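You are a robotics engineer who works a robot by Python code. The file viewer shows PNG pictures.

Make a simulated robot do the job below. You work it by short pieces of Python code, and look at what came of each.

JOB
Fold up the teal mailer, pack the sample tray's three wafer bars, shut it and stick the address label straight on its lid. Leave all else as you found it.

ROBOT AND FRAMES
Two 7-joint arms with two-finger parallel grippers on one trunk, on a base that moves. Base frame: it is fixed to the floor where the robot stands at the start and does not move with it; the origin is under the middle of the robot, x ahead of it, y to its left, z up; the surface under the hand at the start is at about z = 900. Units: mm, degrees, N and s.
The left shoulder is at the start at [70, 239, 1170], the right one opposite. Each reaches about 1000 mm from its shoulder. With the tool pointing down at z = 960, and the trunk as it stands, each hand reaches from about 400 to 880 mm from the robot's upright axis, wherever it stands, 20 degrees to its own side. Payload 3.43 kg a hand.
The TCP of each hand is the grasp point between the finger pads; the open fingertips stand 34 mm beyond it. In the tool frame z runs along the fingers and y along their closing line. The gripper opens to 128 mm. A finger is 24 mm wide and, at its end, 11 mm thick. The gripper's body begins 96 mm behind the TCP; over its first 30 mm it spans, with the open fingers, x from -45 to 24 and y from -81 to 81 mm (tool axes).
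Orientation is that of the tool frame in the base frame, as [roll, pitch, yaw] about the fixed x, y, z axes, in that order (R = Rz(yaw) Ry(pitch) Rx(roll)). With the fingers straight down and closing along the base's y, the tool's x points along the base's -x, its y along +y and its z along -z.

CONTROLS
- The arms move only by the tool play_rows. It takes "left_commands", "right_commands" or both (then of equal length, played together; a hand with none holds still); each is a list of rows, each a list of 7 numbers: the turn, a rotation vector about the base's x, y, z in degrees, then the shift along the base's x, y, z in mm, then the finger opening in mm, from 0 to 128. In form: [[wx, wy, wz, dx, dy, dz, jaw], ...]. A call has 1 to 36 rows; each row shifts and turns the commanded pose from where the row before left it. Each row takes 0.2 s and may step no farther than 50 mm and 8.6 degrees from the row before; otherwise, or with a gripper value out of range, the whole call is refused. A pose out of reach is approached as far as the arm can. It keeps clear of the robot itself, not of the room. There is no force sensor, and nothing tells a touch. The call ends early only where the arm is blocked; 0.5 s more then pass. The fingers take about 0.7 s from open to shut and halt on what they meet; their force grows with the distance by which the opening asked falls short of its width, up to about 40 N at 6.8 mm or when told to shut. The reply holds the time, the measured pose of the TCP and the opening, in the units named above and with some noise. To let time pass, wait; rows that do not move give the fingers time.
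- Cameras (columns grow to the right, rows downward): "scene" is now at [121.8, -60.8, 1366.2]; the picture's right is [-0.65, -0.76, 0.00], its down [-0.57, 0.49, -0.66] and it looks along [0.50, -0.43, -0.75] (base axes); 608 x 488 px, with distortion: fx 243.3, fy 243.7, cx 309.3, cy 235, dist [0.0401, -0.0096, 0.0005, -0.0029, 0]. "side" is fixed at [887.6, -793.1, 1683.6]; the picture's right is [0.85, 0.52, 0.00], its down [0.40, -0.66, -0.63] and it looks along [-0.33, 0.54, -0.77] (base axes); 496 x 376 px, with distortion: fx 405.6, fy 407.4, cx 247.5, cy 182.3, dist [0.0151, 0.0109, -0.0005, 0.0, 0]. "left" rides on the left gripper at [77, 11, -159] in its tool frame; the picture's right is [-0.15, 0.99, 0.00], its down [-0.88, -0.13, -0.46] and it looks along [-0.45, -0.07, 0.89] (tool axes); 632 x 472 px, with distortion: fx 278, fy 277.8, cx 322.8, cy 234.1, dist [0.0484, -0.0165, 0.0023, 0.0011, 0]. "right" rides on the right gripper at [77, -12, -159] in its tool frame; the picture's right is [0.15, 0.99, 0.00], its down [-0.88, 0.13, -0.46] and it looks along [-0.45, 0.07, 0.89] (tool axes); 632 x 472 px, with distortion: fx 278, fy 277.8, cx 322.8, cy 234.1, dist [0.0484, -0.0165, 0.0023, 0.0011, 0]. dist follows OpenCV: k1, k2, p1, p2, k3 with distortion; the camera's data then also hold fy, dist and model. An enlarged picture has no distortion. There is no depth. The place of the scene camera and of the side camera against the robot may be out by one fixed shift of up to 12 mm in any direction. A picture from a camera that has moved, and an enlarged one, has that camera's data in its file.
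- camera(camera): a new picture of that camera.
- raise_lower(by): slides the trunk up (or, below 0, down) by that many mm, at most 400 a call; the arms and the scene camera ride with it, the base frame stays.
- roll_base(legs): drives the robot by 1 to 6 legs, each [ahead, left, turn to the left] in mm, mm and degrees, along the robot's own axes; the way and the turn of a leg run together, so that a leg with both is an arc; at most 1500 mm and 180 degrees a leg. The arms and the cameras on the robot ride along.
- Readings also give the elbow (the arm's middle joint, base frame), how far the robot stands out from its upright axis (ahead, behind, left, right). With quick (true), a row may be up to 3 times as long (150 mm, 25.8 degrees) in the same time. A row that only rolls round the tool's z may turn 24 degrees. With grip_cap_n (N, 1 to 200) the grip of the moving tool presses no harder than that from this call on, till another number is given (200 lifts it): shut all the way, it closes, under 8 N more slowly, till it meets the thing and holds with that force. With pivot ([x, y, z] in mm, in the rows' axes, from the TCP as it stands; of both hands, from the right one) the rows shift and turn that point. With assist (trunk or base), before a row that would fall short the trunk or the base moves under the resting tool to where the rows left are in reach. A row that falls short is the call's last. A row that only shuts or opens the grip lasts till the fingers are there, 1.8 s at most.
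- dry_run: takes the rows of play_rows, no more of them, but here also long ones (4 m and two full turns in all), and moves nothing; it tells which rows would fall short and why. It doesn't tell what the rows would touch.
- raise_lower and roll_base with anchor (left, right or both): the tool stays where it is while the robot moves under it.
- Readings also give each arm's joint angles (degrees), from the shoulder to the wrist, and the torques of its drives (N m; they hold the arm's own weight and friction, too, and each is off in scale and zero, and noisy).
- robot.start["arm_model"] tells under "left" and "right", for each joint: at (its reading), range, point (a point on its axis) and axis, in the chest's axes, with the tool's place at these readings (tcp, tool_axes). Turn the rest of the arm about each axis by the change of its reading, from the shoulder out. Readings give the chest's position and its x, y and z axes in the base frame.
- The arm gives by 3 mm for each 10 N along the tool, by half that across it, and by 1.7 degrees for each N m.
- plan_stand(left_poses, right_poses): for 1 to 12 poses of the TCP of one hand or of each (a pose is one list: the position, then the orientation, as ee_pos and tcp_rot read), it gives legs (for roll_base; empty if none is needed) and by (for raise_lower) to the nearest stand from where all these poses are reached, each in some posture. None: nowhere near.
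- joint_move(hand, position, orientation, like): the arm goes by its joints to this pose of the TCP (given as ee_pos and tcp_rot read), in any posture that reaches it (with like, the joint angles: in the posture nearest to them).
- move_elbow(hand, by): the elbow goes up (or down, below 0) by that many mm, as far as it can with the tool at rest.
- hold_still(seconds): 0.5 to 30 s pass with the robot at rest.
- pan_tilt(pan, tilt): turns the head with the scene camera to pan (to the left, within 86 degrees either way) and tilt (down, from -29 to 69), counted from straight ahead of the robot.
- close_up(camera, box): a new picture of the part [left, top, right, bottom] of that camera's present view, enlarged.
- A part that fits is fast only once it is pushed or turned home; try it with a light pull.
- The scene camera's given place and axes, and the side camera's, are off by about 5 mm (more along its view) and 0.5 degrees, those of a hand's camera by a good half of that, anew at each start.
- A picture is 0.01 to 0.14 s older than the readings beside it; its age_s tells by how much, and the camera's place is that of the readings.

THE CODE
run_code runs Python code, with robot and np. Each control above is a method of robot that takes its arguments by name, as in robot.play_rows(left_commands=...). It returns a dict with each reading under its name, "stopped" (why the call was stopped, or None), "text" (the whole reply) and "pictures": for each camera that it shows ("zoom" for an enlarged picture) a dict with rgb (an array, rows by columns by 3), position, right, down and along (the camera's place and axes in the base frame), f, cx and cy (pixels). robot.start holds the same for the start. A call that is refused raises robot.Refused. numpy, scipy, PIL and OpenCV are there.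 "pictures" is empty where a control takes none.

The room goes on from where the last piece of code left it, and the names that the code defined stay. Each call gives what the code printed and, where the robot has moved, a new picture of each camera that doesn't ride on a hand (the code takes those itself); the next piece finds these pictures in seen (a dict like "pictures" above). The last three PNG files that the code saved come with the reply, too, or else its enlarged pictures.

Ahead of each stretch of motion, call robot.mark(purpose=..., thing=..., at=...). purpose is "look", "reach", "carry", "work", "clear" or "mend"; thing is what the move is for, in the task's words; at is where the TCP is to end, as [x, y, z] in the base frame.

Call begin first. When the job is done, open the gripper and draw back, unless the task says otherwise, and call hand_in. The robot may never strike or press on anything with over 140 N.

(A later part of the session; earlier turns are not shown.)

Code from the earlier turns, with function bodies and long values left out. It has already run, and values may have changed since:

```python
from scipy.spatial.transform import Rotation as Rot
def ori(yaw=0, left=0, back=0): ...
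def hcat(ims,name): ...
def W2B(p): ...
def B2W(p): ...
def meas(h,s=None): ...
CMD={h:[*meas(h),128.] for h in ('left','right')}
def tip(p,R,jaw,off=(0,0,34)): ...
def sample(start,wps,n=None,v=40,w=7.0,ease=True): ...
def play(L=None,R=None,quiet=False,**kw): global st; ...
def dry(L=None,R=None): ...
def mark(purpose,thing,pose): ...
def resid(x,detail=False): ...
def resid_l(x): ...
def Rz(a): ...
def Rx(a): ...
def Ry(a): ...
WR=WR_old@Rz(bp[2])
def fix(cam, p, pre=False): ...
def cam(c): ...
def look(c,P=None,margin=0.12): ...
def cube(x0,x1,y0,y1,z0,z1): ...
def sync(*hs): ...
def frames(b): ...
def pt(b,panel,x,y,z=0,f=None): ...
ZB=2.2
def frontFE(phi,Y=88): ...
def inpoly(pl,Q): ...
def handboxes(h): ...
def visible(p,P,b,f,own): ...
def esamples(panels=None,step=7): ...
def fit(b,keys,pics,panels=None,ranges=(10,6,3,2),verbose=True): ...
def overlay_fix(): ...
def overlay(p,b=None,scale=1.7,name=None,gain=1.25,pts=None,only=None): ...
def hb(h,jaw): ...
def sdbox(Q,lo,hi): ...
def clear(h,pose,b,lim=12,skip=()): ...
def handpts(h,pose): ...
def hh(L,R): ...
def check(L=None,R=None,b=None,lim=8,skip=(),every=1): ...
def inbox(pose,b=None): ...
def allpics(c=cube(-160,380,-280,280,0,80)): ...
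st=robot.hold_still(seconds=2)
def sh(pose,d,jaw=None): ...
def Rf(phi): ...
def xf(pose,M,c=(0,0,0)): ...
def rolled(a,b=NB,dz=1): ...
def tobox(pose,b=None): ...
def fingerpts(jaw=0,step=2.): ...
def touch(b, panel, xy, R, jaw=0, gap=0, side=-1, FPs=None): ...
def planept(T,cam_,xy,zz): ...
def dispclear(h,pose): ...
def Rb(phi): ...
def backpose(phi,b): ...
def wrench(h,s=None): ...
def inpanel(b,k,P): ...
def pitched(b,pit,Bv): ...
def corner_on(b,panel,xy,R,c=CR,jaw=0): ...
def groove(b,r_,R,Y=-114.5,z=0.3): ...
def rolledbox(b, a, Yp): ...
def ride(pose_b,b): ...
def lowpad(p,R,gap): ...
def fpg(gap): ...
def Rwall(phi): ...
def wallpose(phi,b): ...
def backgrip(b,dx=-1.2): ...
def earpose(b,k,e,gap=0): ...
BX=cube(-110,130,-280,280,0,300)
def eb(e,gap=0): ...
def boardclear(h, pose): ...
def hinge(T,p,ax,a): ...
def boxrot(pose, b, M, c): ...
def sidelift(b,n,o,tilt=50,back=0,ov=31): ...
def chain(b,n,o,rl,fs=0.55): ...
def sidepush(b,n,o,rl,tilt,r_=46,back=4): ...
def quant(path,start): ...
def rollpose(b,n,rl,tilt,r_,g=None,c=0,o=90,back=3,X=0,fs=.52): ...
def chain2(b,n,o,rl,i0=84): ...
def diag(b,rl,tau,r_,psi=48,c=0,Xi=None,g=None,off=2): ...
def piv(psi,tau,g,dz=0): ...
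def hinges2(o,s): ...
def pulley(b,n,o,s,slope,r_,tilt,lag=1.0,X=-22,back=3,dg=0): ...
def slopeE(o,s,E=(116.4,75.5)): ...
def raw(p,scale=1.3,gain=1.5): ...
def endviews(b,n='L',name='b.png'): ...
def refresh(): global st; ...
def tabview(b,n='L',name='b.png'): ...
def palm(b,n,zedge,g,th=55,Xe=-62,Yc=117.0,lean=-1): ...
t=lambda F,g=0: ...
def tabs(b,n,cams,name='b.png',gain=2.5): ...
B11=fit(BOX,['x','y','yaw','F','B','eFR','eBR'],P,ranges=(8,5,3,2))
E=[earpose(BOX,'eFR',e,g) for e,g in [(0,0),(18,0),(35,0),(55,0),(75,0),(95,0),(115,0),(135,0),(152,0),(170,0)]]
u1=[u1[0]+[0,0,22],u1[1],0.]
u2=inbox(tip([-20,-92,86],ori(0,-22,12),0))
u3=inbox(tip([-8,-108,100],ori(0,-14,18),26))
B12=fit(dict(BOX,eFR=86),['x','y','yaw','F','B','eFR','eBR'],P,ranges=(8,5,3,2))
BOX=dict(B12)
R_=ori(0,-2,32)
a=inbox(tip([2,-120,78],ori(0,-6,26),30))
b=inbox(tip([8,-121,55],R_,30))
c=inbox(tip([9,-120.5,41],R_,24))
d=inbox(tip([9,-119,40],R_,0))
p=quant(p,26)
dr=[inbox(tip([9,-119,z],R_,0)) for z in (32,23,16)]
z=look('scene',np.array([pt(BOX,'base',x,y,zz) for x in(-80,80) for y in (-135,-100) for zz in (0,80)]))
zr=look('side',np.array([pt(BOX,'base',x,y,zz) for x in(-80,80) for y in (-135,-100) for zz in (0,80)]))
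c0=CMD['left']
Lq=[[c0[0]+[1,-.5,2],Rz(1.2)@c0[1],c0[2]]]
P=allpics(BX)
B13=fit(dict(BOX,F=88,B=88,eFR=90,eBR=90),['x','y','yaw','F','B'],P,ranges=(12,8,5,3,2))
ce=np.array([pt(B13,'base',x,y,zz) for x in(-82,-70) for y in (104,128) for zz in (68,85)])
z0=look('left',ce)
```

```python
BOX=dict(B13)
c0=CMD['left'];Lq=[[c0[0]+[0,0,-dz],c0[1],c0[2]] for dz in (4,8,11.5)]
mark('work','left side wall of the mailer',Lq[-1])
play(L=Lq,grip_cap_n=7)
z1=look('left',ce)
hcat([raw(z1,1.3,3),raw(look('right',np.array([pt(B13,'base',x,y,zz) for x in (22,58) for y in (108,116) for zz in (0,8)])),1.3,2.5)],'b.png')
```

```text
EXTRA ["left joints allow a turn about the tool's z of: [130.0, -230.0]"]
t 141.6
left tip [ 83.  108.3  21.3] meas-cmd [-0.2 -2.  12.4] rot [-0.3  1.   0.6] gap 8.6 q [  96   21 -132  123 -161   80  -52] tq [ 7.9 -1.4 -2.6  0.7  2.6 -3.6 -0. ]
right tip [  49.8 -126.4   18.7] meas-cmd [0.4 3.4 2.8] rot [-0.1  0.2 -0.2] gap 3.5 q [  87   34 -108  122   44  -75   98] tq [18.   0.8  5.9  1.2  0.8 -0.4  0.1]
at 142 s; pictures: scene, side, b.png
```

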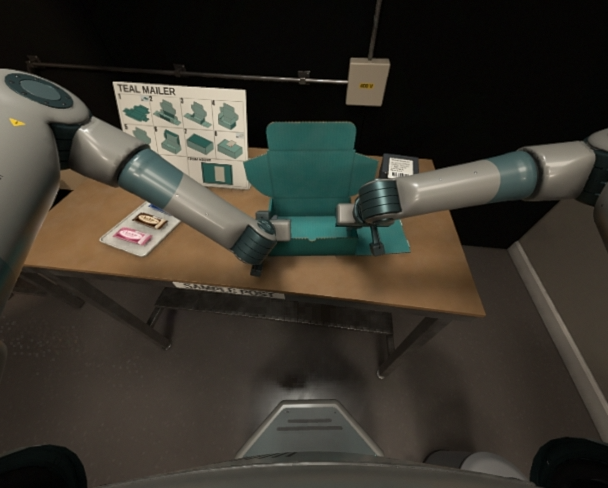

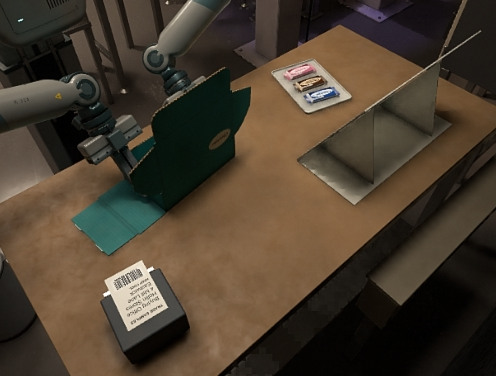

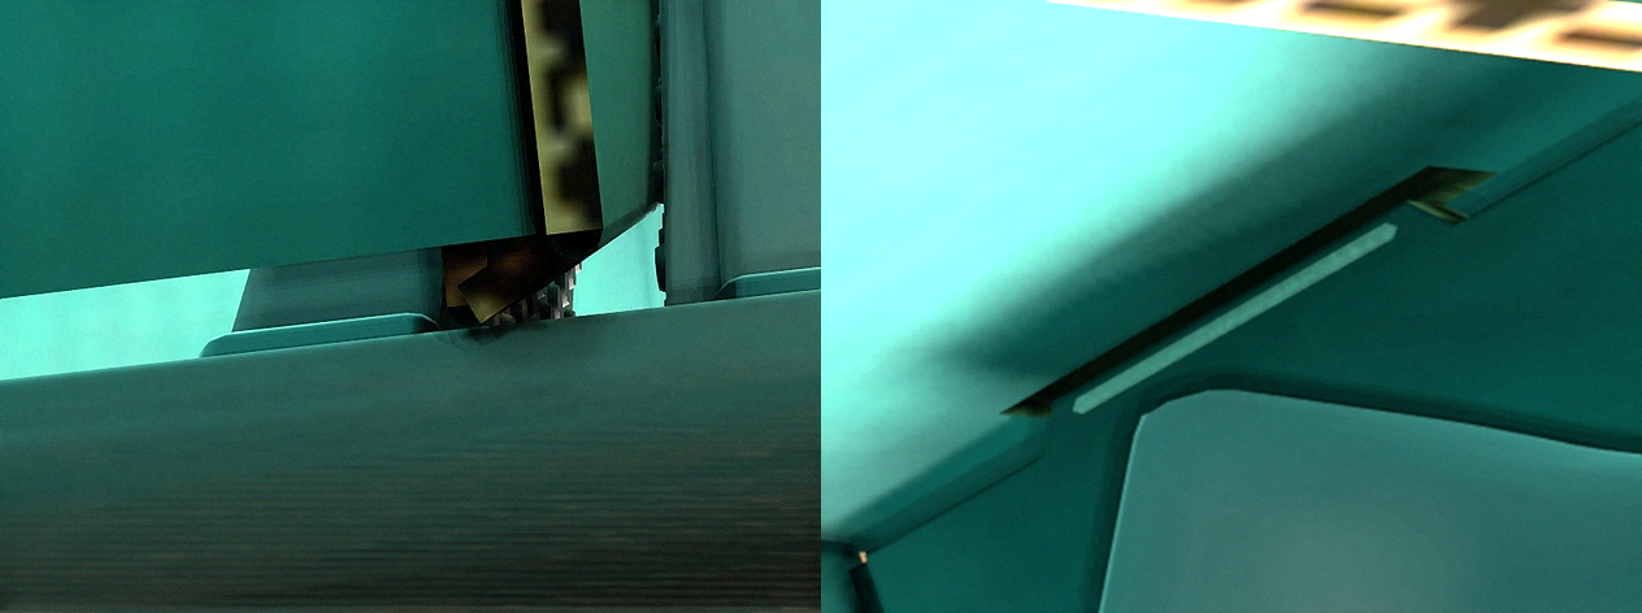

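```python
def solvew(h,tq0,s=None):
    s=s or st
    J,A,Pp,tp=wrench(h,s)
    A=A/np.linalg.norm(A,axis=1,keepdims=True)
    M=np.hstack([J,A]);d=np.array(s[h+'_joint torques'])-np.array(tq0)
    w,res,_,_=np.linalg.lstsq(M,-d,rcond=None)
    C=np.array(s['chest axes'],float)
    if C.shape!=(3,3): C=C.reshape(3,3)
    return w,C,M@w+d
tq0=[21.3,0.5,3.4,0,0,0.1,0]
w,C,r_=solvew('left',tq0);print(w.round(2),C,r_.round(2))
F=WR.T@(C.T@w[:3]);Mo=WR.T@(C.T@w[3:]);print('F',F.round(1),'M about tip',Mo.round(2),'offset from tip',(np.cross(F,Mo)/(F@F)*1000).round(0))
print(st['left_elbow'],B2W(np.array(st['left_elbow'])).round(0))
z=look('side',np.array([pt(BOX,'base',x,y,zz) for x in(-260,0) for y in (60,200) for zz in (0,150)]))
z2=look('right',np.array([pt(BOX,'base',x,y,zz) for x in(-100,60) for y in (100,120) for zz in (0,90)]))
z3=look('scene',np.array([pt(BOX,'base',x,y,zz) for x in(-220,-60) for y in (60,200) for zz in (0,100)]))
hcat([raw(z,1.2,1.8),raw(z2,1,2.5),raw(z3,1,1.5)],'a.png')
```

```text
[-3.55  3.73 25.91  0.29  0.62  0.1 ] [[ 0.98 -0.18 -0.  ]
 [ 0.18  0.98 -0.  ]
 [ 0.    0.    1.  ]] [-0.13  0.11  0.18 -0.   -0.03  0.07 -0.19]
F [-3.5  3.7 25.9] M about tip [0.29 0.62 0.1 ] offset from tip [-23.  11.  -5.]
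[327.4, 97.6, 1289.3] [-92. 367. 389.]
at 142 s; pictures: a.png
```

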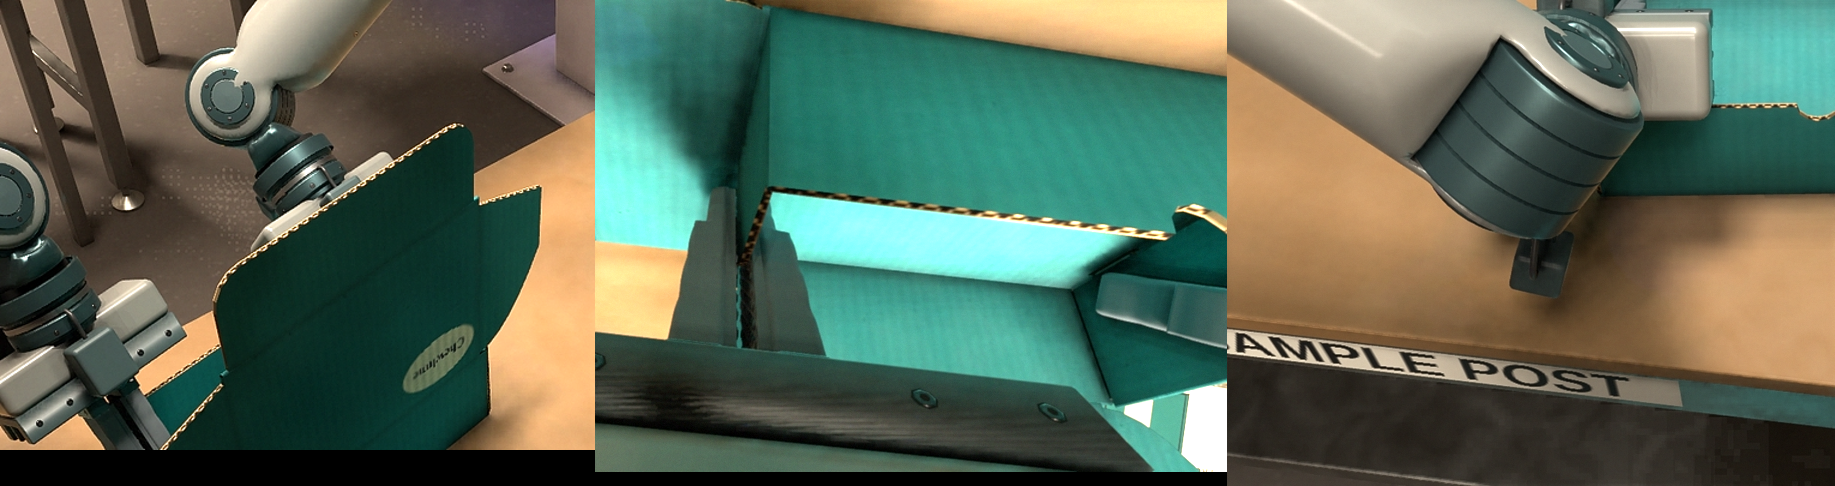

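```python
c0=CMD['left']
ax=Rz(BOX['yaw'])@np.array([0,-1.,0])
def turn(pose,ax,a,c): return xf(pose,Rot.from_rotvec(np.radians(a)*np.array(ax,float)).as_matrix(),c)
Lq=[turn(c0,ax,a,c0[0]+15*c0[1][:,2]) for a in (2,4,6)]
print([(tobox(q)[0]+tobox(q)[1]@[24,0,-96]).round(1) for q in [c0]+Lq])
mark('work','left side wall of the mailer',Lq[-1])
play(L=Lq)
def wr(h,tq0):
    w,C,r_=solvew(h,tq0);F=WR.T@(C.T@w[:3]);Mo=WR.T@(C.T@w[3:]);print('F',F.round(1),'M about tip',Mo.round(2),'offset',(np.cross(F,Mo)/(F@F)*1000).round(0))
wr('left',tq0)
z1=look('left',ce)
hcat([raw(z1,1.3,3),raw(look('right',np.array([pt(B13,'base',x,y,zz) for x in (22,58) for y in (108,116) for zz in (0,8)])),1.3,2.5)],'b.png')
```

```text
[array([-72.4, 123.7,  65.3]), array([-73.9, 123.7,  61.6]), array([-75.3, 123.7,  57.9]), array([-76.6, 123.7,  54.2])]
EXTRA ["left joints allow a turn about the tool's z of: [130.0, -200.0]"]
t 142.7
left tip [ 82.9 106.6  21.5] meas-cmd [-0.1 -3.7 13.2] rot [-0.6  5.4  0.8] gap 8.7 q [ 103   12 -145  123 -161   78  -36] tq [ 6.2 -4.9 -1.2  3.7  1.2 -4.3  0.2]
right tip [  51.2 -126.    17.9] meas-cmd [1.7 3.9 2. ] rot [-0.3  0.2 -0.2] gap 3.5 q [  87   34 -108  122   44  -75   98] tq [17.9  1.4  6.3  0.6  0.2 -0.2  0. ]
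F [ 3.7  7.2 29.4] M about tip [-0.68  3.02 -0.09] offset [-96. -21.  17.]
at 143 s; pictures: scene, side, b.png
```

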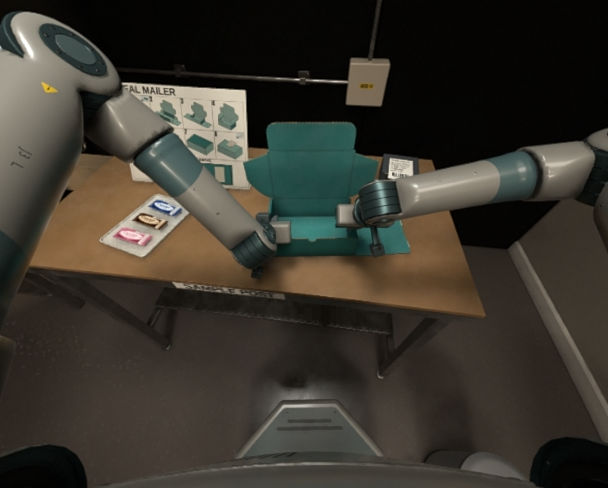

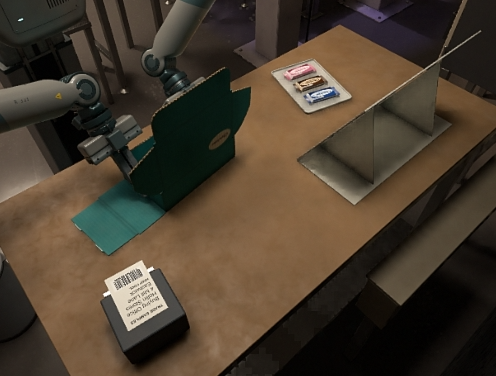

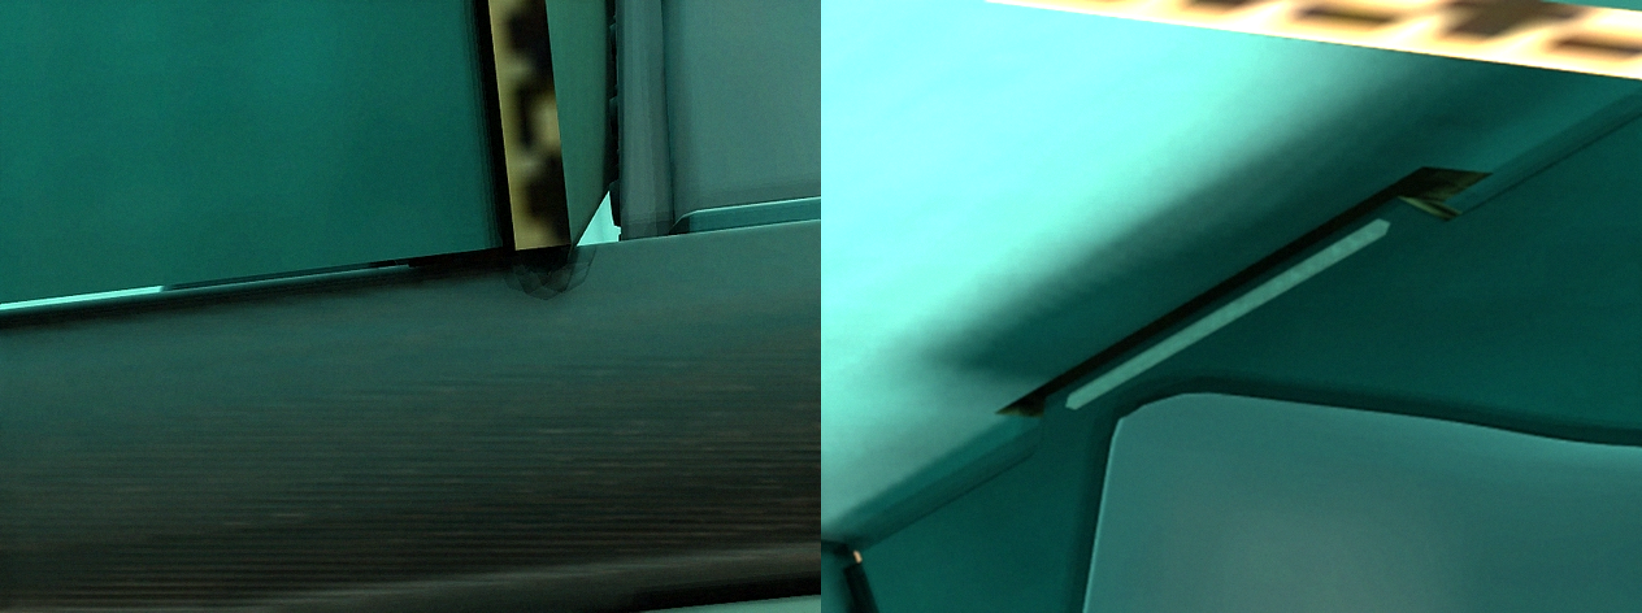

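```python
P=allpics(BX)
B14=fit(BOX,['x','y','yaw','F','B'],P,ranges=(6,5,3,2))
def rel(h,b):
    m=tobox([*meas(h),st[h+'_finger_gap']],b);print(h,'pads',(m[0]+m[1]@[0,-m[2]/2,34]).round(1),(m[0]+m[1]@[0,m[2]/2,34]).round(1),'z',m[1][:,2].round(3),'y',m[1][:,1].round(3),'edge',(m[0]+m[1]@[24,0,-96]).round(1));return m
m=rel('left',B14);rel('right',B14)
z=look('left',np.array([pt(B14,'base',x,y,zz) for x in(-82,60) for y in (112,128) for zz in (0,85)]))
hcat([overlay(z,B14,1.6,gain=3)],'a.png')
```

```text
{'x': (38.4, 0.3), 'y': (-11.7, 0.2), 'yaw': (0.7, 0.1), 'F': (90.4, 0.3), 'B': (87.7, 0.1)} n [11, 149, 127, 67] med 0.56
left pads [ 45.9 113.4  21.5] [ 45.9 122.1  21.5] z [ 0.82 -0.   -0.57] y [0. 1. 0.] edge [-74.5 118.2  76.2]
right pads [  11.3 -116.2   17.9] [  11.3 -112.7   18. ] z [ 0.53  0.03 -0.85] y [-0.    1.    0.03] edge [ -77.6 -117.5  115.7]
at 143 s; pictures: a.png
```

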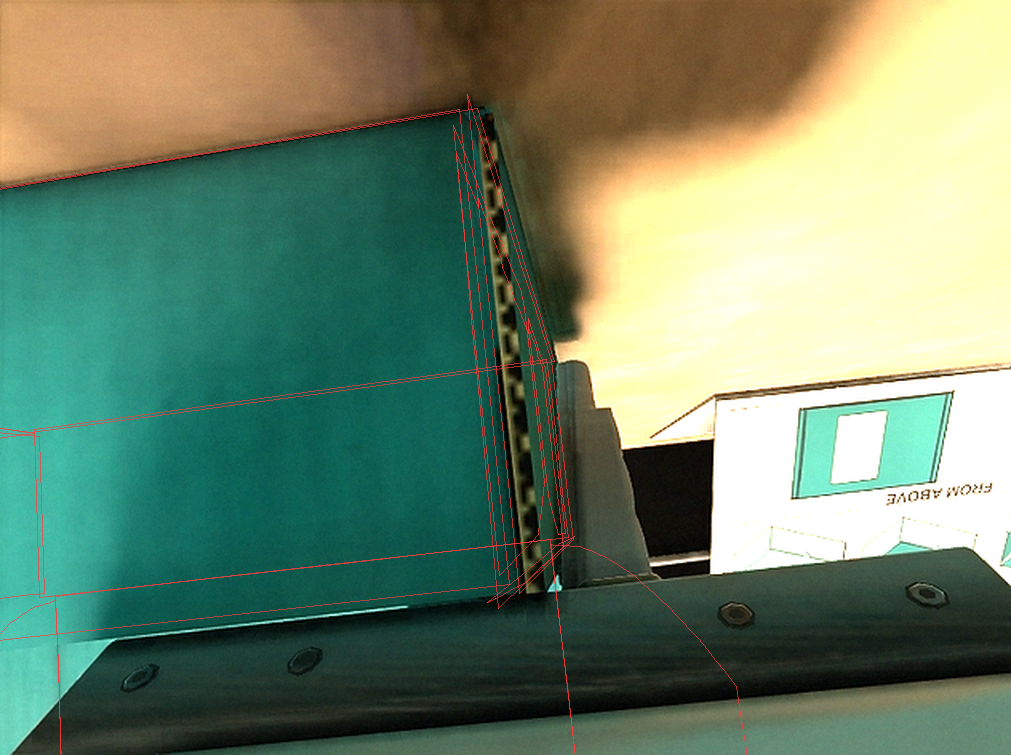

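```python
BOX=dict(B14)
def lpose(Xt,zt,th,g,Yc=117.8):
    q=inbox(tip([Xt,Yc,zt],Rz(-.3)@ori(0,0,th+1.0),g));return [q[0]+[.4,1.3,0.5],q[1],q[2]]
c0=CMD['left']
a=lpose(46,21.5,52.3,12.5);mid=sample(c0,[a],n=2,ease=False)[0];mid[2]=12.5
Lq=[mid,a,a,lpose(51,21.5,52.3,12.5),lpose(56.5,21.5,52.3,12.5)]
r0=CMD['right'];Rq=[[r0[0]+[0,0,-4],r0[1],0.]]
print([(tobox(q)[0]+tobox(q)[1]@[24,0,-96]).round(1) for q in Lq])
mark('work','left side wall of the mailer',Lq[-1])
play(L=Lq,R=Rq,grip_cap_n=200)
P=allpics(BX)
B15=fit(BOX,['x','y','yaw','F','B'],P,ranges=(6,5,3,2));rel('left',B15)
ce=np.array([pt(B15,'base',x,y,zz) for x in(-82,-70) for y in (104,128) for zz in (68,85)])
def lview(b):
    z1=look('left',ce)
    hcat([raw(z1,1.3,3),raw(look('right',np.array([pt(b,'base',x,y,zz) for x in (22,58) for y in (108,116) for zz in (0,8)])),1.3,2.5)],'b.png')
lview(B15)
```

```text
[array([-74.9, 121.4,  67.4]), array([-72.2, 119.7,  80.4]), array([-72.2, 119.7,  80.4]), array([-67.2, 119.7,  80.4]), array([-61.7, 119.7,  80.4])]
EXTRA ["left joints allow a turn about the tool's z of: [130.0, -250.0]", "right joints allow a turn about the tool's z of: [160.0, -300.0]"]
t 144.6
left tip [ 89.9 105.6  21.9] meas-cmd [-3.7 -2.3  0.2] rot [ 0.2  0.6 -0.4] gap 12.7 q [ 101   16 -139  122 -159   76  -45] tq [25.8  2.3  4.4 -3.8 -0.6  1.5  0.2]
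right tip [  51.4 -129.1   18.5] meas-cmd [2.  1.5 6.6] rot [-0.8  0.2 -1.7] gap 2.4 q [  87   34 -108  121   44  -76   99] tq [13.4 -1.8  3.1  3.3  1.9  1.2 -0.4]
{'x': (43.4, 0.2), 'y': (-19.8, 0.2), 'yaw': (-0.7, 0.1), 'F': (92.5, 0.3), 'B': (87.7, 0.1)} n [3, 131, 110, 64] med 0.52
left pads [ 45.2 119.6  21.9] [ 45.1 132.3  21.9] z [ 0.8   0.01 -0.61] y [-0.01  1.    0.  ] edge [-72.8 124.4  81.6]
at 145 s; pictures: scene, side, b.png
```

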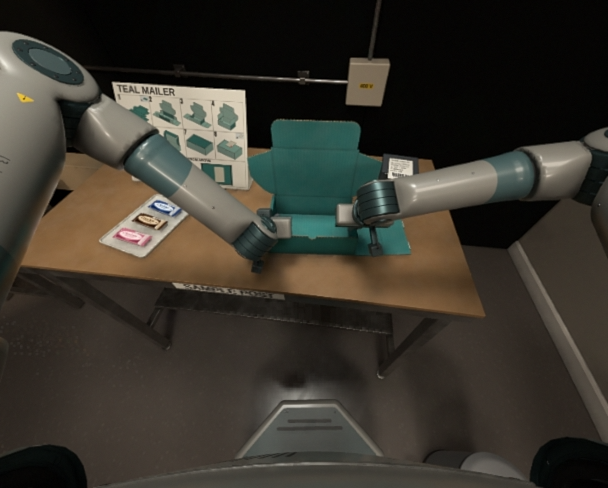

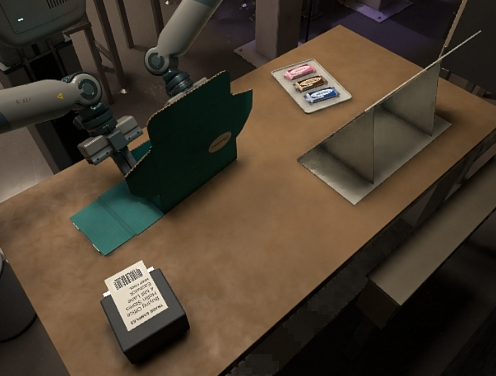

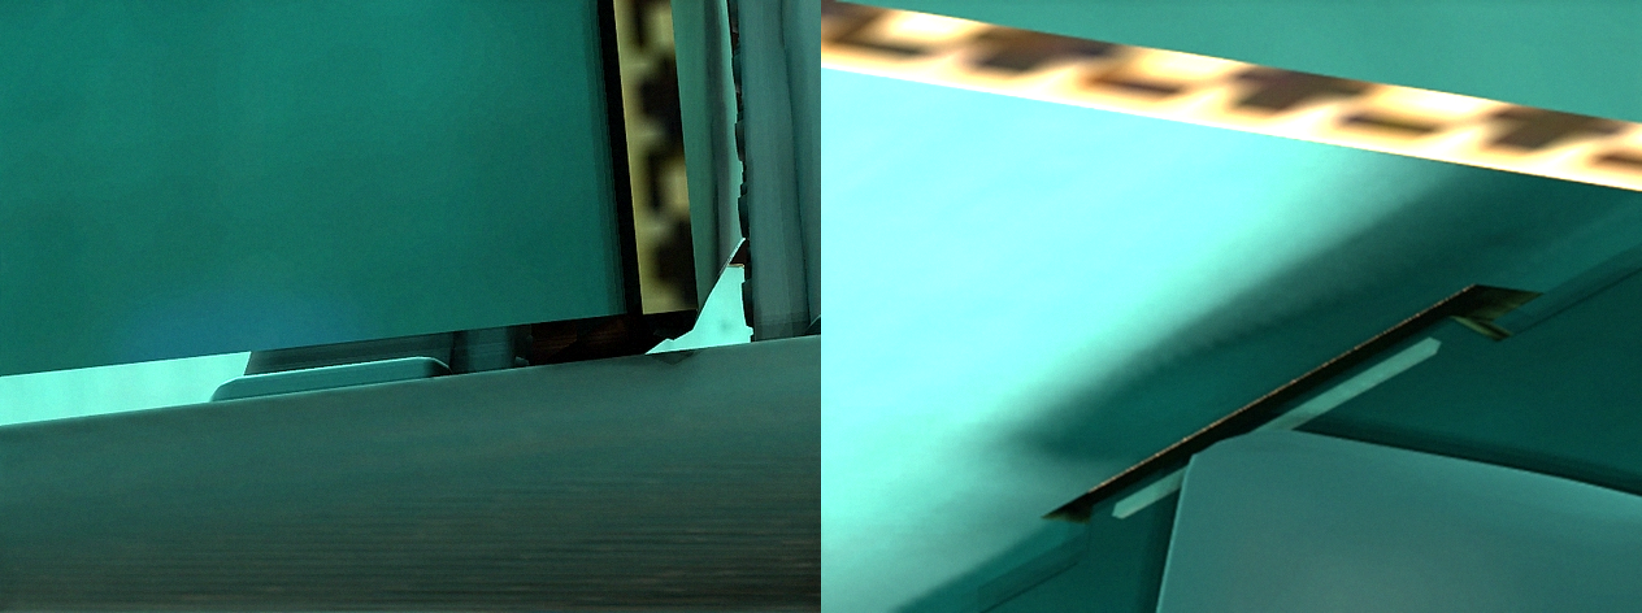

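```python
B15=fit(dict(BOX,x=42,y=-14,yaw=-.5,roll=1,z=2),['x','y','yaw','F','B','roll','z','pitch'],P,panels=['base','F','B','lid','tuck','wL','wR'],ranges=(8,5,3,2));rel('left',B15)
hcat([overlay(P[0],B15,1.3,gain=2),overlay(P[2],B15,1.3)],'a.png')
hcat([overlay(P[1],B15,1.5),overlay(P[3],B15,1.3)],'b.png')
wr('left',tq0)
```

```text
{'x': (44.8, 0.7), 'y': (-14.4, 0.3), 'yaw': (-1.7, 0.1), 'F': (92.4, 0.6), 'B': (87.7, 0.2), 'roll': (1.1, 0.1), 'z': (2.0, 0.2), 'pitch': (0.1, 0.1)} n [7, 85, 97, 15] med 0.26
left pads [ 41.7 114.9  21.9] [ 41.3 127.6  21.9] z [ 0.8   0.03 -0.61] y [-0.03  1.    0.  ] edge [-76.4 117.5  81.6]
F [-7.6 -0.9 -4.1] M about tip [-0.08 -0.61 -0.33] offset [-29. -28.  60.]
at 145 s; pictures: a.png, b.png
```

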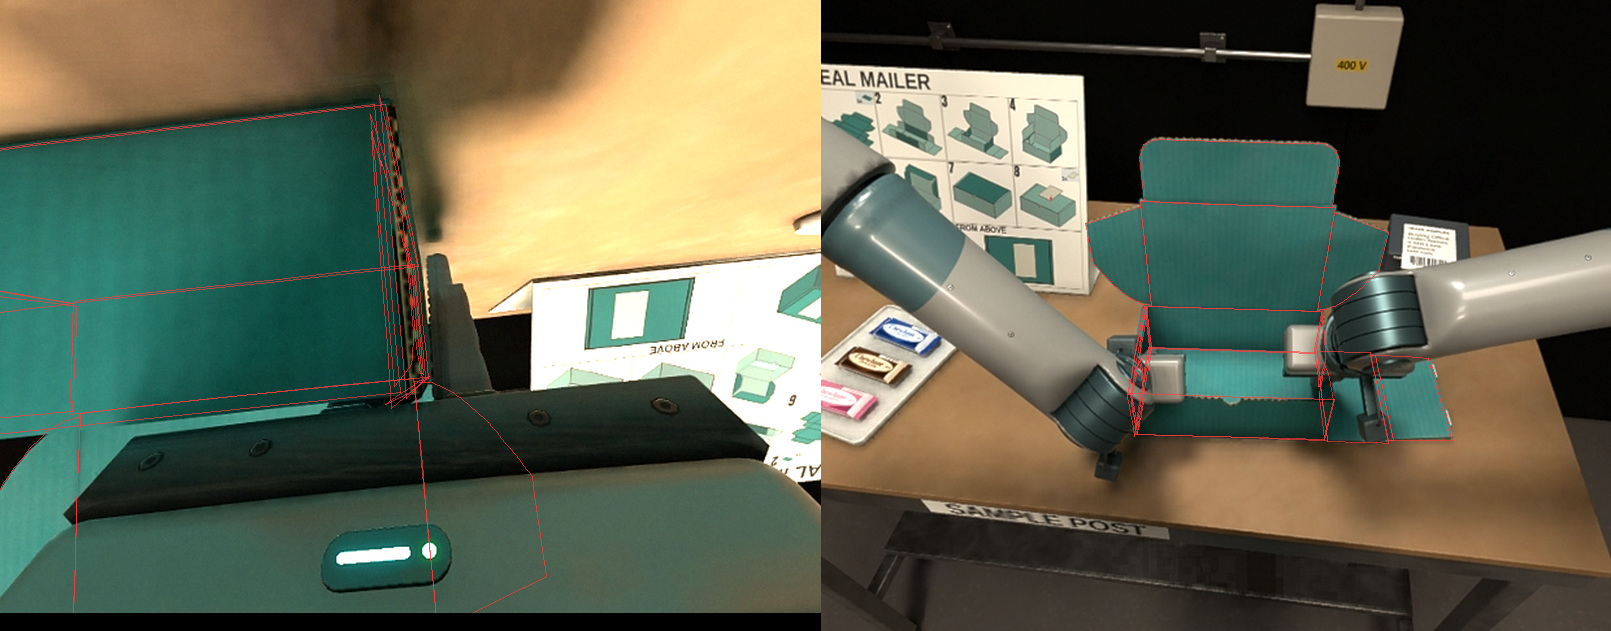

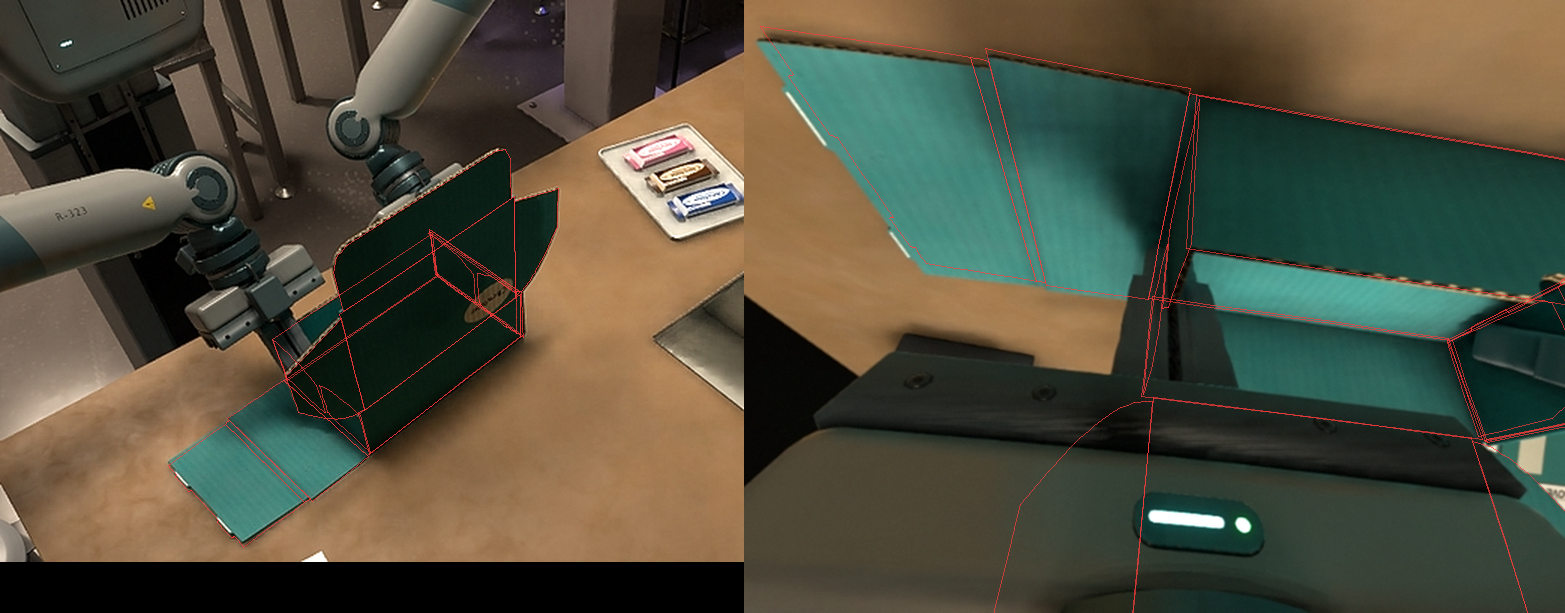

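```python
BOX=dict(B15,roll=0,z=0,pitch=0,y=-13.6)
mL=meas('left');tw=mL[0]+34*mL[1][:,2];tb=tobox([tw,np.eye(3),0])[0];print(tb)
def lpose(Xt,zt,th,g,Yc):
    q=inbox(tip([Xt,Yc,zt],ori(0,0,th+.8),g));return [q[0]+[.4,1.8,0],q[1],q[2]]
Yc=tb[1]-0.7
Lq=[lpose(tb[0]+1.5,19,50,12.5,Yc),lpose(tb[0]+2,17.3,47.5,12.5,Yc),lpose(tb[0]+8,17.3,47.5,12.5,Yc),lpose(tb[0]+14,17.3,47.5,12.5,Yc)]
print([(tobox(q)[0]+tobox(q)[1]@[24,0,-96]).round(1) for q in Lq])
mark('work','left side wall of the mailer',Lq[-1])
play(L=Lq)
P=allpics(BX)
PAN=['base','F','B','lid','tuck','wL','wR']
B16=fit(BOX,['x','y','yaw','F','B','roll','z'],P,panels=PAN,ranges=(8,5,3,2));rel('left',B16);wr('left',tq0)
ce=np.array([pt(B16,'base',x,y,zz) for x in(-82,-60) for y in (104,128) for zz in (68,92)])
lview(B16)
```

```text
[ 41.53 120.52  21.9 ]
[array([-72.5, 121.6,  82.6]), array([-69.1, 121.6,  85.9]), array([-63.1, 121.6,  85.9]), array([-57.1, 121.6,  85.9])]
EXTRA ["left joints allow a turn about the tool's z of: [130.0, -270.0]"]
t 146.0
left tip [101.8 104.7  16.3] meas-cmd [-2.2 -2.3 -0.7] rot [0.5 0.6 1.3] gap 12.9 q [  98   21 -132  118 -154   71  -56] tq [24.4  2.   5.1 -1.1 -0.4  0.8  0. ]
right tip [  51.  -127.2   17.7] meas-cmd [1.6 3.2 5.8] rot [-0.7  0.1 -0.9] gap 2.1 q [  87   34 -108  122   44  -76   99] tq [13.1  0.5  2.7  2.   1.6  0.4 -0. ]
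{'x': (42.1, 0.7), 'y': (-12.2, 0.3), 'yaw': (-0.4, 0.1), 'F': (89.6, 0.5), 'B': (87.7, 0.1), 'roll': (1.1, 0.1), 'z': (2.0, 0.1)} n [10, 87, 105, 15] med 0.28
left pads [ 59.  110.8  16.3] [ 59.  123.7  16.4] z [ 0.74  0.01 -0.67] y [0.   1.   0.01] edge [-53.3 116.7  86.1]
F [-1.9 -1.9 -5.6] M about tip [ 0.39 -0.76  0.06] offset [-113.  -53.   57.]
at 146 s; pictures: scene, side, b.png
```

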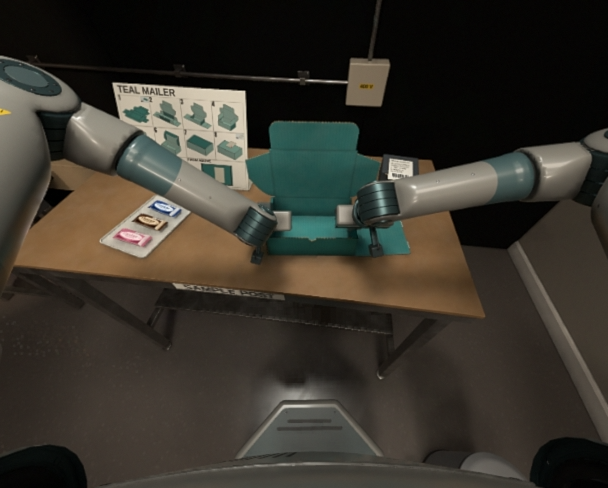

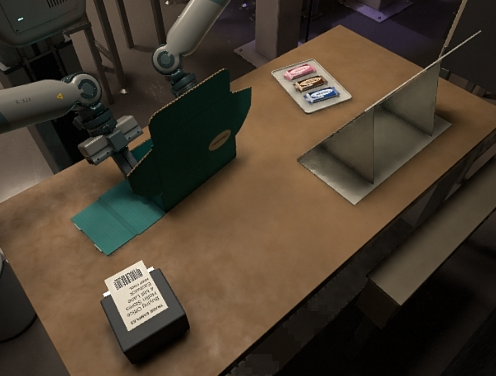

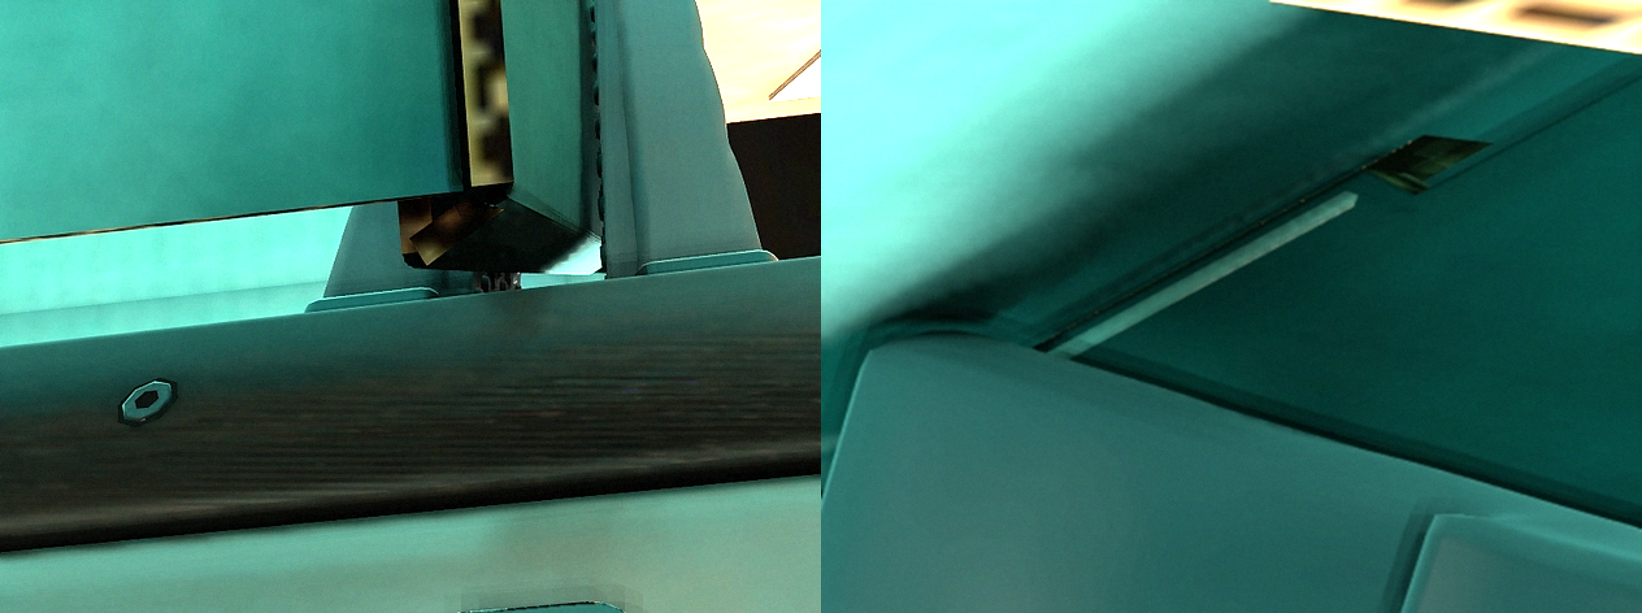

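```python
BOX=dict(B16,roll=0,z=0)
def lpose(Xt,zt,th,g,Yc=117.9):
    q=inbox(tip([Xt,Yc,zt],Rz(-.4)@ori(0,0,th+.7),g));return [q[0]+[1.,2.0,.5],q[1],q[2]]
r0=CMD['right'];tr=r0[0]+34*r0[1][:,2]
rq=turn(r0,Rz(BOX['yaw'])@[1,0,0],-2.0,tr);rq=[rq[0]+[0,0,3],rq[1],0.]
print(tobox(rq)[1][:,2].round(3))
Lq=[lpose(59,16.5,50,4),lpose(59,16.5,52,4),lpose(59,16,52.6,4),lpose(59,11.5,54.5,4),lpose(59,7,56.2,4),lpose(59,4,57.6,4)]
print([(tobox(q)[0]+tobox(q)[1]@[24,0,-96]).round(1) for q in Lq])
mark('work','left side wall of the mailer',Lq[-1])
play(L=Lq,R=[rq],grip_cap_n=8)
P=allpics(BX)
B17=fit(BOX,['x','y','yaw','F','B','roll','z'],P,panels=PAN,ranges=(8,5,3,2));rel('left',B17);wr('left',tq0)
ce=np.array([pt(B17,'base',x,y,zz) for x in(-82,-60) for y in (104,128) for zz in (68,92)])
lview(B17)
```

```text
[ 0.53  0.01 -0.85]
[array([-55.8, 120.7,  80.8]), array([-58. , 120.7,  76.7]), array([-58.6, 120.7,  74.9]), array([-60.5, 120.7,  66.5]), array([-62. , 120.8,  58.4]), array([-63.2, 120.8,  52.4])]
EXTRA ["left joints allow a turn about the tool's z of: [130.0, -210.0]", "right joints allow a turn about the tool's z of: [160.0, -300.0]"]
t 147.8
left tip [102.3 107.1  14.9] meas-cmd [ 1.3 -0.8 13.2] rot [-0.   5.7  1.2] gap 9.4 q [ 103   12 -145  119 -159   71  -39] tq [ 3.7 -5.2 -1.4  7.3  1.3 -4.8  0.3]
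right tip [  49.8 -126.3   17. ] meas-cmd [0.1 3.3 2. ] rot [ 0.3 -0.2 -0.2] gap 2.8 q [  87   33 -109  121   43  -76   98] tq [18.4 -0.7  6.9  1.2 -0.2  0.   0.2]
{'x': (34.7, 0.7), 'y': (-12.6, 0.4), 'yaw': (0.7, 0.1), 'F': (93.1, 0.6), 'B': (87.1, 0.2), 'roll': (0.2, 0.1), 'z': (-0.1, 0.1)} n [6, 88, 106, 15] med 0.34
left pads [ 69.  114.1  15. ] [ 69.1 123.5  14.9] z [ 0.79 -0.01 -0.61] y [ 0.01  1.   -0.  ] edge [-48.8 119.6  74.8]
F [10.9  5.4 29. ] M about tip [0.05 3.46 0.43] offset [-99.  -3.  38.]
at 148 s; pictures: scene, side, b.png
```

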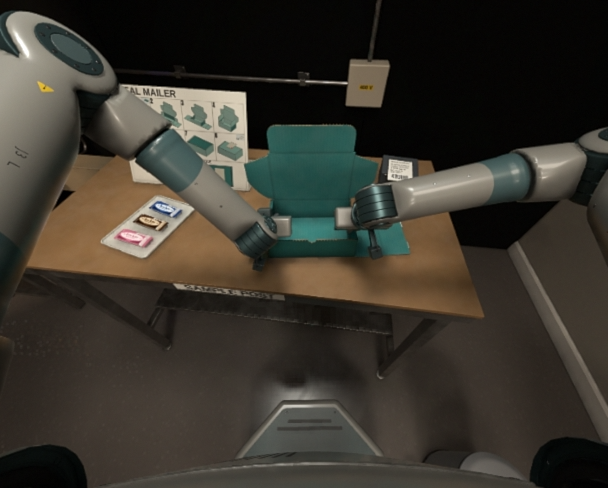

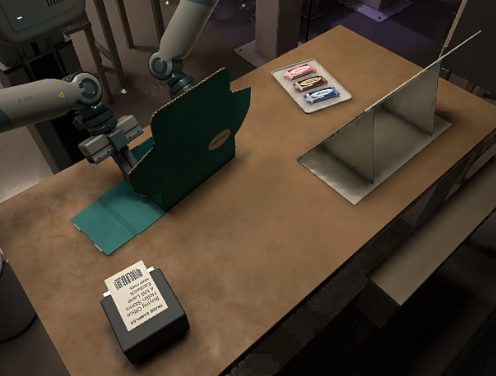

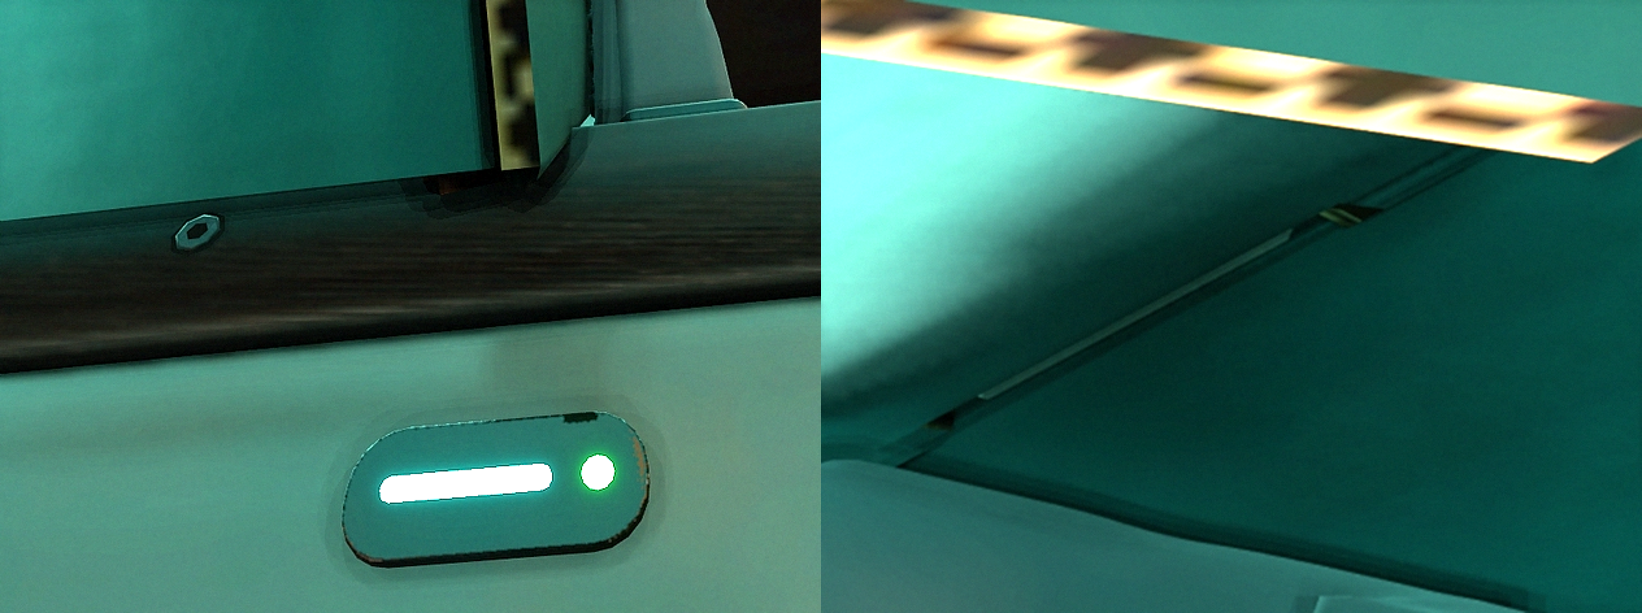

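```python
BOX=dict(B17,roll=0,z=0,x=36.5)
def lpose(Xt,zt,th,g,Yc=118.3):
    q=inbox(tip([Xt,Yc,zt],ori(0,0,th+.7),g));return [q[0]+[1.,2.0,.5],q[1],q[2]]
Lq=[lpose(66,9,55,18),lpose(66,15,52.3,18),lpose(65,17,50,18),lpose(58,21,48,18),lpose(52,23,47,18)]
mark('clear','left side wall of the mailer',Lq[-1])
play(L=Lq)
P=allpics(BX)
B18=fit(BOX,['x','y','yaw','F','B'],P,panels=PAN,ranges=(8,5,3,2));rel('left',B18)
ce=np.array([pt(B18,'base',x,y,zz) for x in(-82,-60) for y in (104,128) for zz in (68,92)])
lview(B18)
```

```text
EXTRA ["left joints allow a turn about the tool's z of: [130.0, -270.0]"]
t 149.2
left tip [ 87.5 107.5  21.2] meas-cmd [-0.3 -1.8 -2.2] rot [0.7 0.3 1.5] gap 18.5 q [ 102   17 -136  121 -151   72  -49] tq [24.6  1.   5.5 -0.  -0.5  0.6  0. ]
right tip [  49.7 -126.6   16.9] meas-cmd [0.2 3.1 1.9] rot [ 0.2 -0.  -0.1] gap 2.7 q [  87   33 -109  122   44  -76   98] tq [19.1  0.3  7.4  0.9  0.2  0.1  0.1]
{'x': (40.0, 0.7), 'y': (-12.8, 0.3), 'yaw': (0.4, 0.1), 'F': (90.1, 0.6), 'B': (88.1, 0.2)} n [13, 89, 104, 15] med 0.34
left pads [ 48.7 110.7  21.1] [ 48.2 129.2  21.3] z [ 0.74  0.03 -0.68] y [-0.03  1.    0.01] edge [-63.4 115.6  91.5]
at 149 s; pictures: scene, side, b.png
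```

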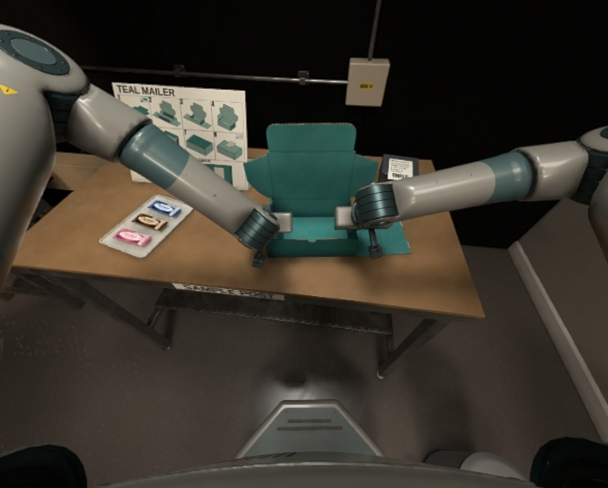

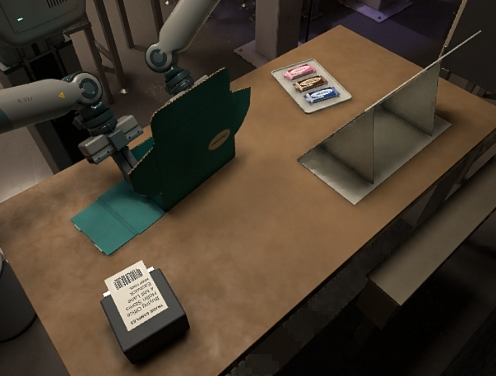

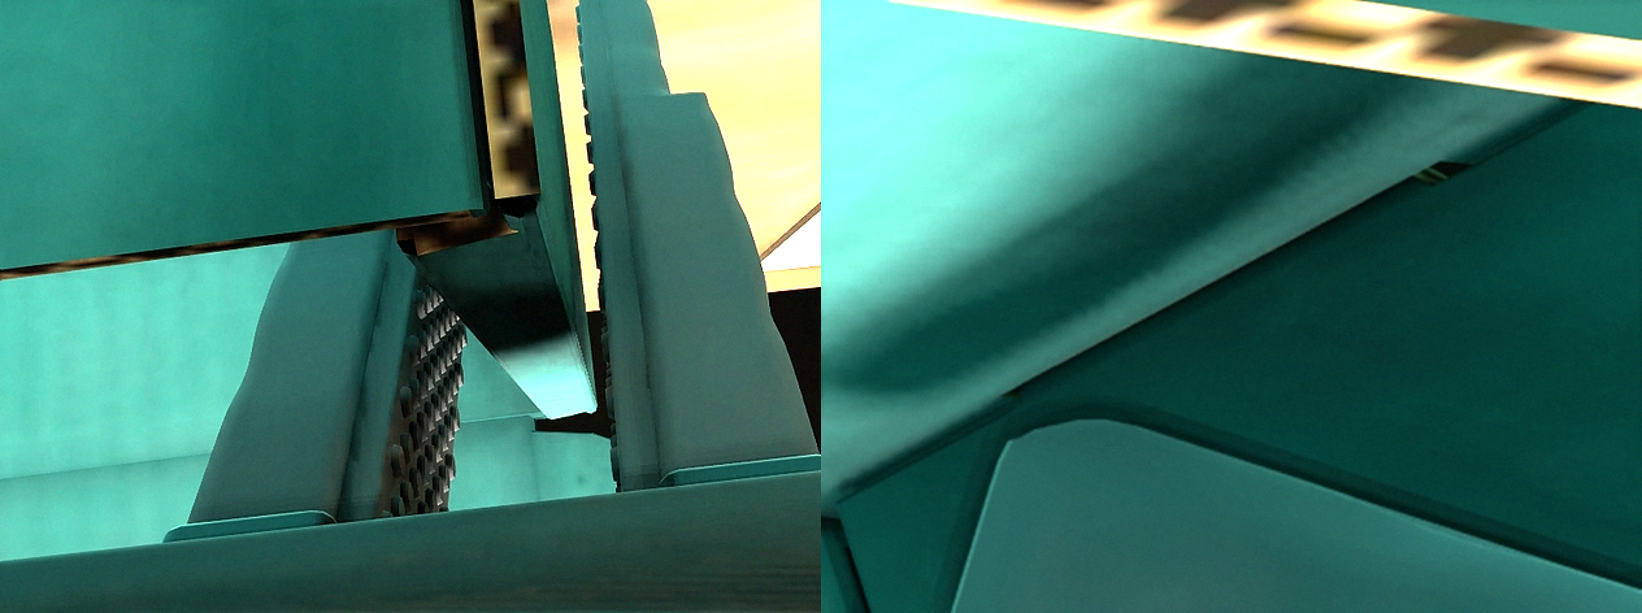

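```python
BOX=dict(B18,sL=88,iL=92,F=85,B=85,eFR=87,eBR=87,x=39,y=-12.6)
def RR(b,lam,th): return Rz(b['yaw'])@Rx(lam)@ori(0,0,th)
def sI(rl): return float(np.interp(rl,[0,90,120,135,160,177,180],[0,12,22,30,50,66,70]))
def bR(b,o,rl): return dict(b,oR=o,sR=sI(rl),iR=rl-sI(rl))
def slift(b,o,lam,th,X,ov=31):
    R=RR(b,lam,th);c=(12,11,34);bb=bR(b,o,4);d=Rz(b['yaw'])@Rx(lam)@[0,0,-1.]
    if o+b.get('roll',0)*-1+5<90-lam: return tip(pt(bb,'iR',X,-276,-2.2)+ov*d,R,0,c)
    return tip(pt(bb,'iR',X,-(276-ov+np.interp(o,[35,88],[0,4])),-1.2),R,0,c)
def sroll(b,o,rl,lam,th,X,r_,c,g=None):
    b0=dict(b,x=0,y=0,yaw=0);bb=bR(b0,o,rl);R=RR(b0,lam,th)
    P=pt(bb,'iR',X,-(202.3+r_),-1.9)
    lead=10*np.sin(np.radians(max(0,180-o-rl-lam)));P=P-lead*frames(bb)['iR'][:3,2]
    if g is None: g=(121.1+c+P[1])/np.cos(np.radians(lam))
    return inbox(tip(P,R,g,(12,g/2,34)),b)
# left: pinch, then tip the box
mL=meas('left');cL=CMD['left']
piv=pt(BOX,'base',-15,118,60)
Lg=turn(cL,[0,0,1],-1.6,piv);Lg=[Lg[0]+[0,-.5,0],Lg[1],0.]
axX=Rz(BOX['yaw'])@np.array([1.,0,0]);edge=pt(BOX,'base',0,121,-2.2)
Lroll=lambda a:turn(Lg,axX,-a,edge)
BRo=dict(BOX,roll=-7.0);o_=Rx(-7)@np.array([0,-121,2.2])+[0,121,0];d_=Rz(BOX['yaw'])@[0,o_[1],0];BRo.update(x=BOX['x']+d_[0],y=BOX['y']+d_[1],z=o_[2]-ZB)
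print(pt(BRo,'iR',0,-276).round(1),pt(BRo,'base',0,121,-2.2).round(1))
U=slift(BRo,-1.2,55,15,0);U0=[U[0]+Rz(BOX['yaw'])@[0,-42,2],U[1],0.]
for q in (U0,U): print((q[0]+34*q[1][:,2]).round(1),clear('right',q,BRo,12))
r0=CMD['right'];up=-r0[1][:,2]
w=[[r0[0]+up*4+[0,-2,0],r0[1],24.],[r0[0]+up*45+[0,-4,0],r0[1],24.],inbox(tip([-26,-135,92],RR(dict(yaw=0),10,28),20)),inbox(tip([-12,-230,92],RR(dict(yaw=0),32,22),8)),inbox(tip([2,-300,62],RR(dict(yaw=0),50,17),0)),U0]
pR=[r0,[r0[0],r0[1],24.]]+sample([r0[0],r0[1],24.],w,v=38,w=7.5);pR=quant(pR,0)
n=len(pR);print(n,[round(q[2]) for q in pR])
ang=np.interp(np.arange(n),[0,n-9,n-3,n],[0,0,7.3,7.3]);pL=[Lroll(a) for a in ang]
bs=[]
for a in ang:
    o_=Rx(-a)@np.array([0,-121,2.2])+[0,121,0];bs.append(dict(BOX,roll=-a,y=BOX['y']+o_[1],z=o_[2]-ZB))
check(R=pR,b=bs,lim=8);dry(L=pL,R=pR)
```

```text
[  41.1 -285.4   50.6] [ 38.1 108.4   0. ]
[  52.9 -310.7   27.3] {}
[  52.5 -268.7   25.3] {'iR': (-1.7, 'f+')}
14 [0, 24, 24, 24, 24, 19, 15, 12, 9, 9, 3, 3, 0, 0]
0 L {} R {'base': (6.4, 'f+'), 'eBR': (-4.5, 'f-'), 'eFR': (-4.4, 'f-'), 'oR': (6.5, 'f-')} hh 103.6
1 L {} R {'base': (6.4, 'f+'), 'eBR': (7.5, 'f-'), 'eFR': (7.6, 'F-'), 'oR': (6.7, 'f-')} hh 103.6
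4 L {} R {'eFR': (5.2, 'f+')} hh 134.7
every row is in reach
at 149 s; pictures: scene, side
```

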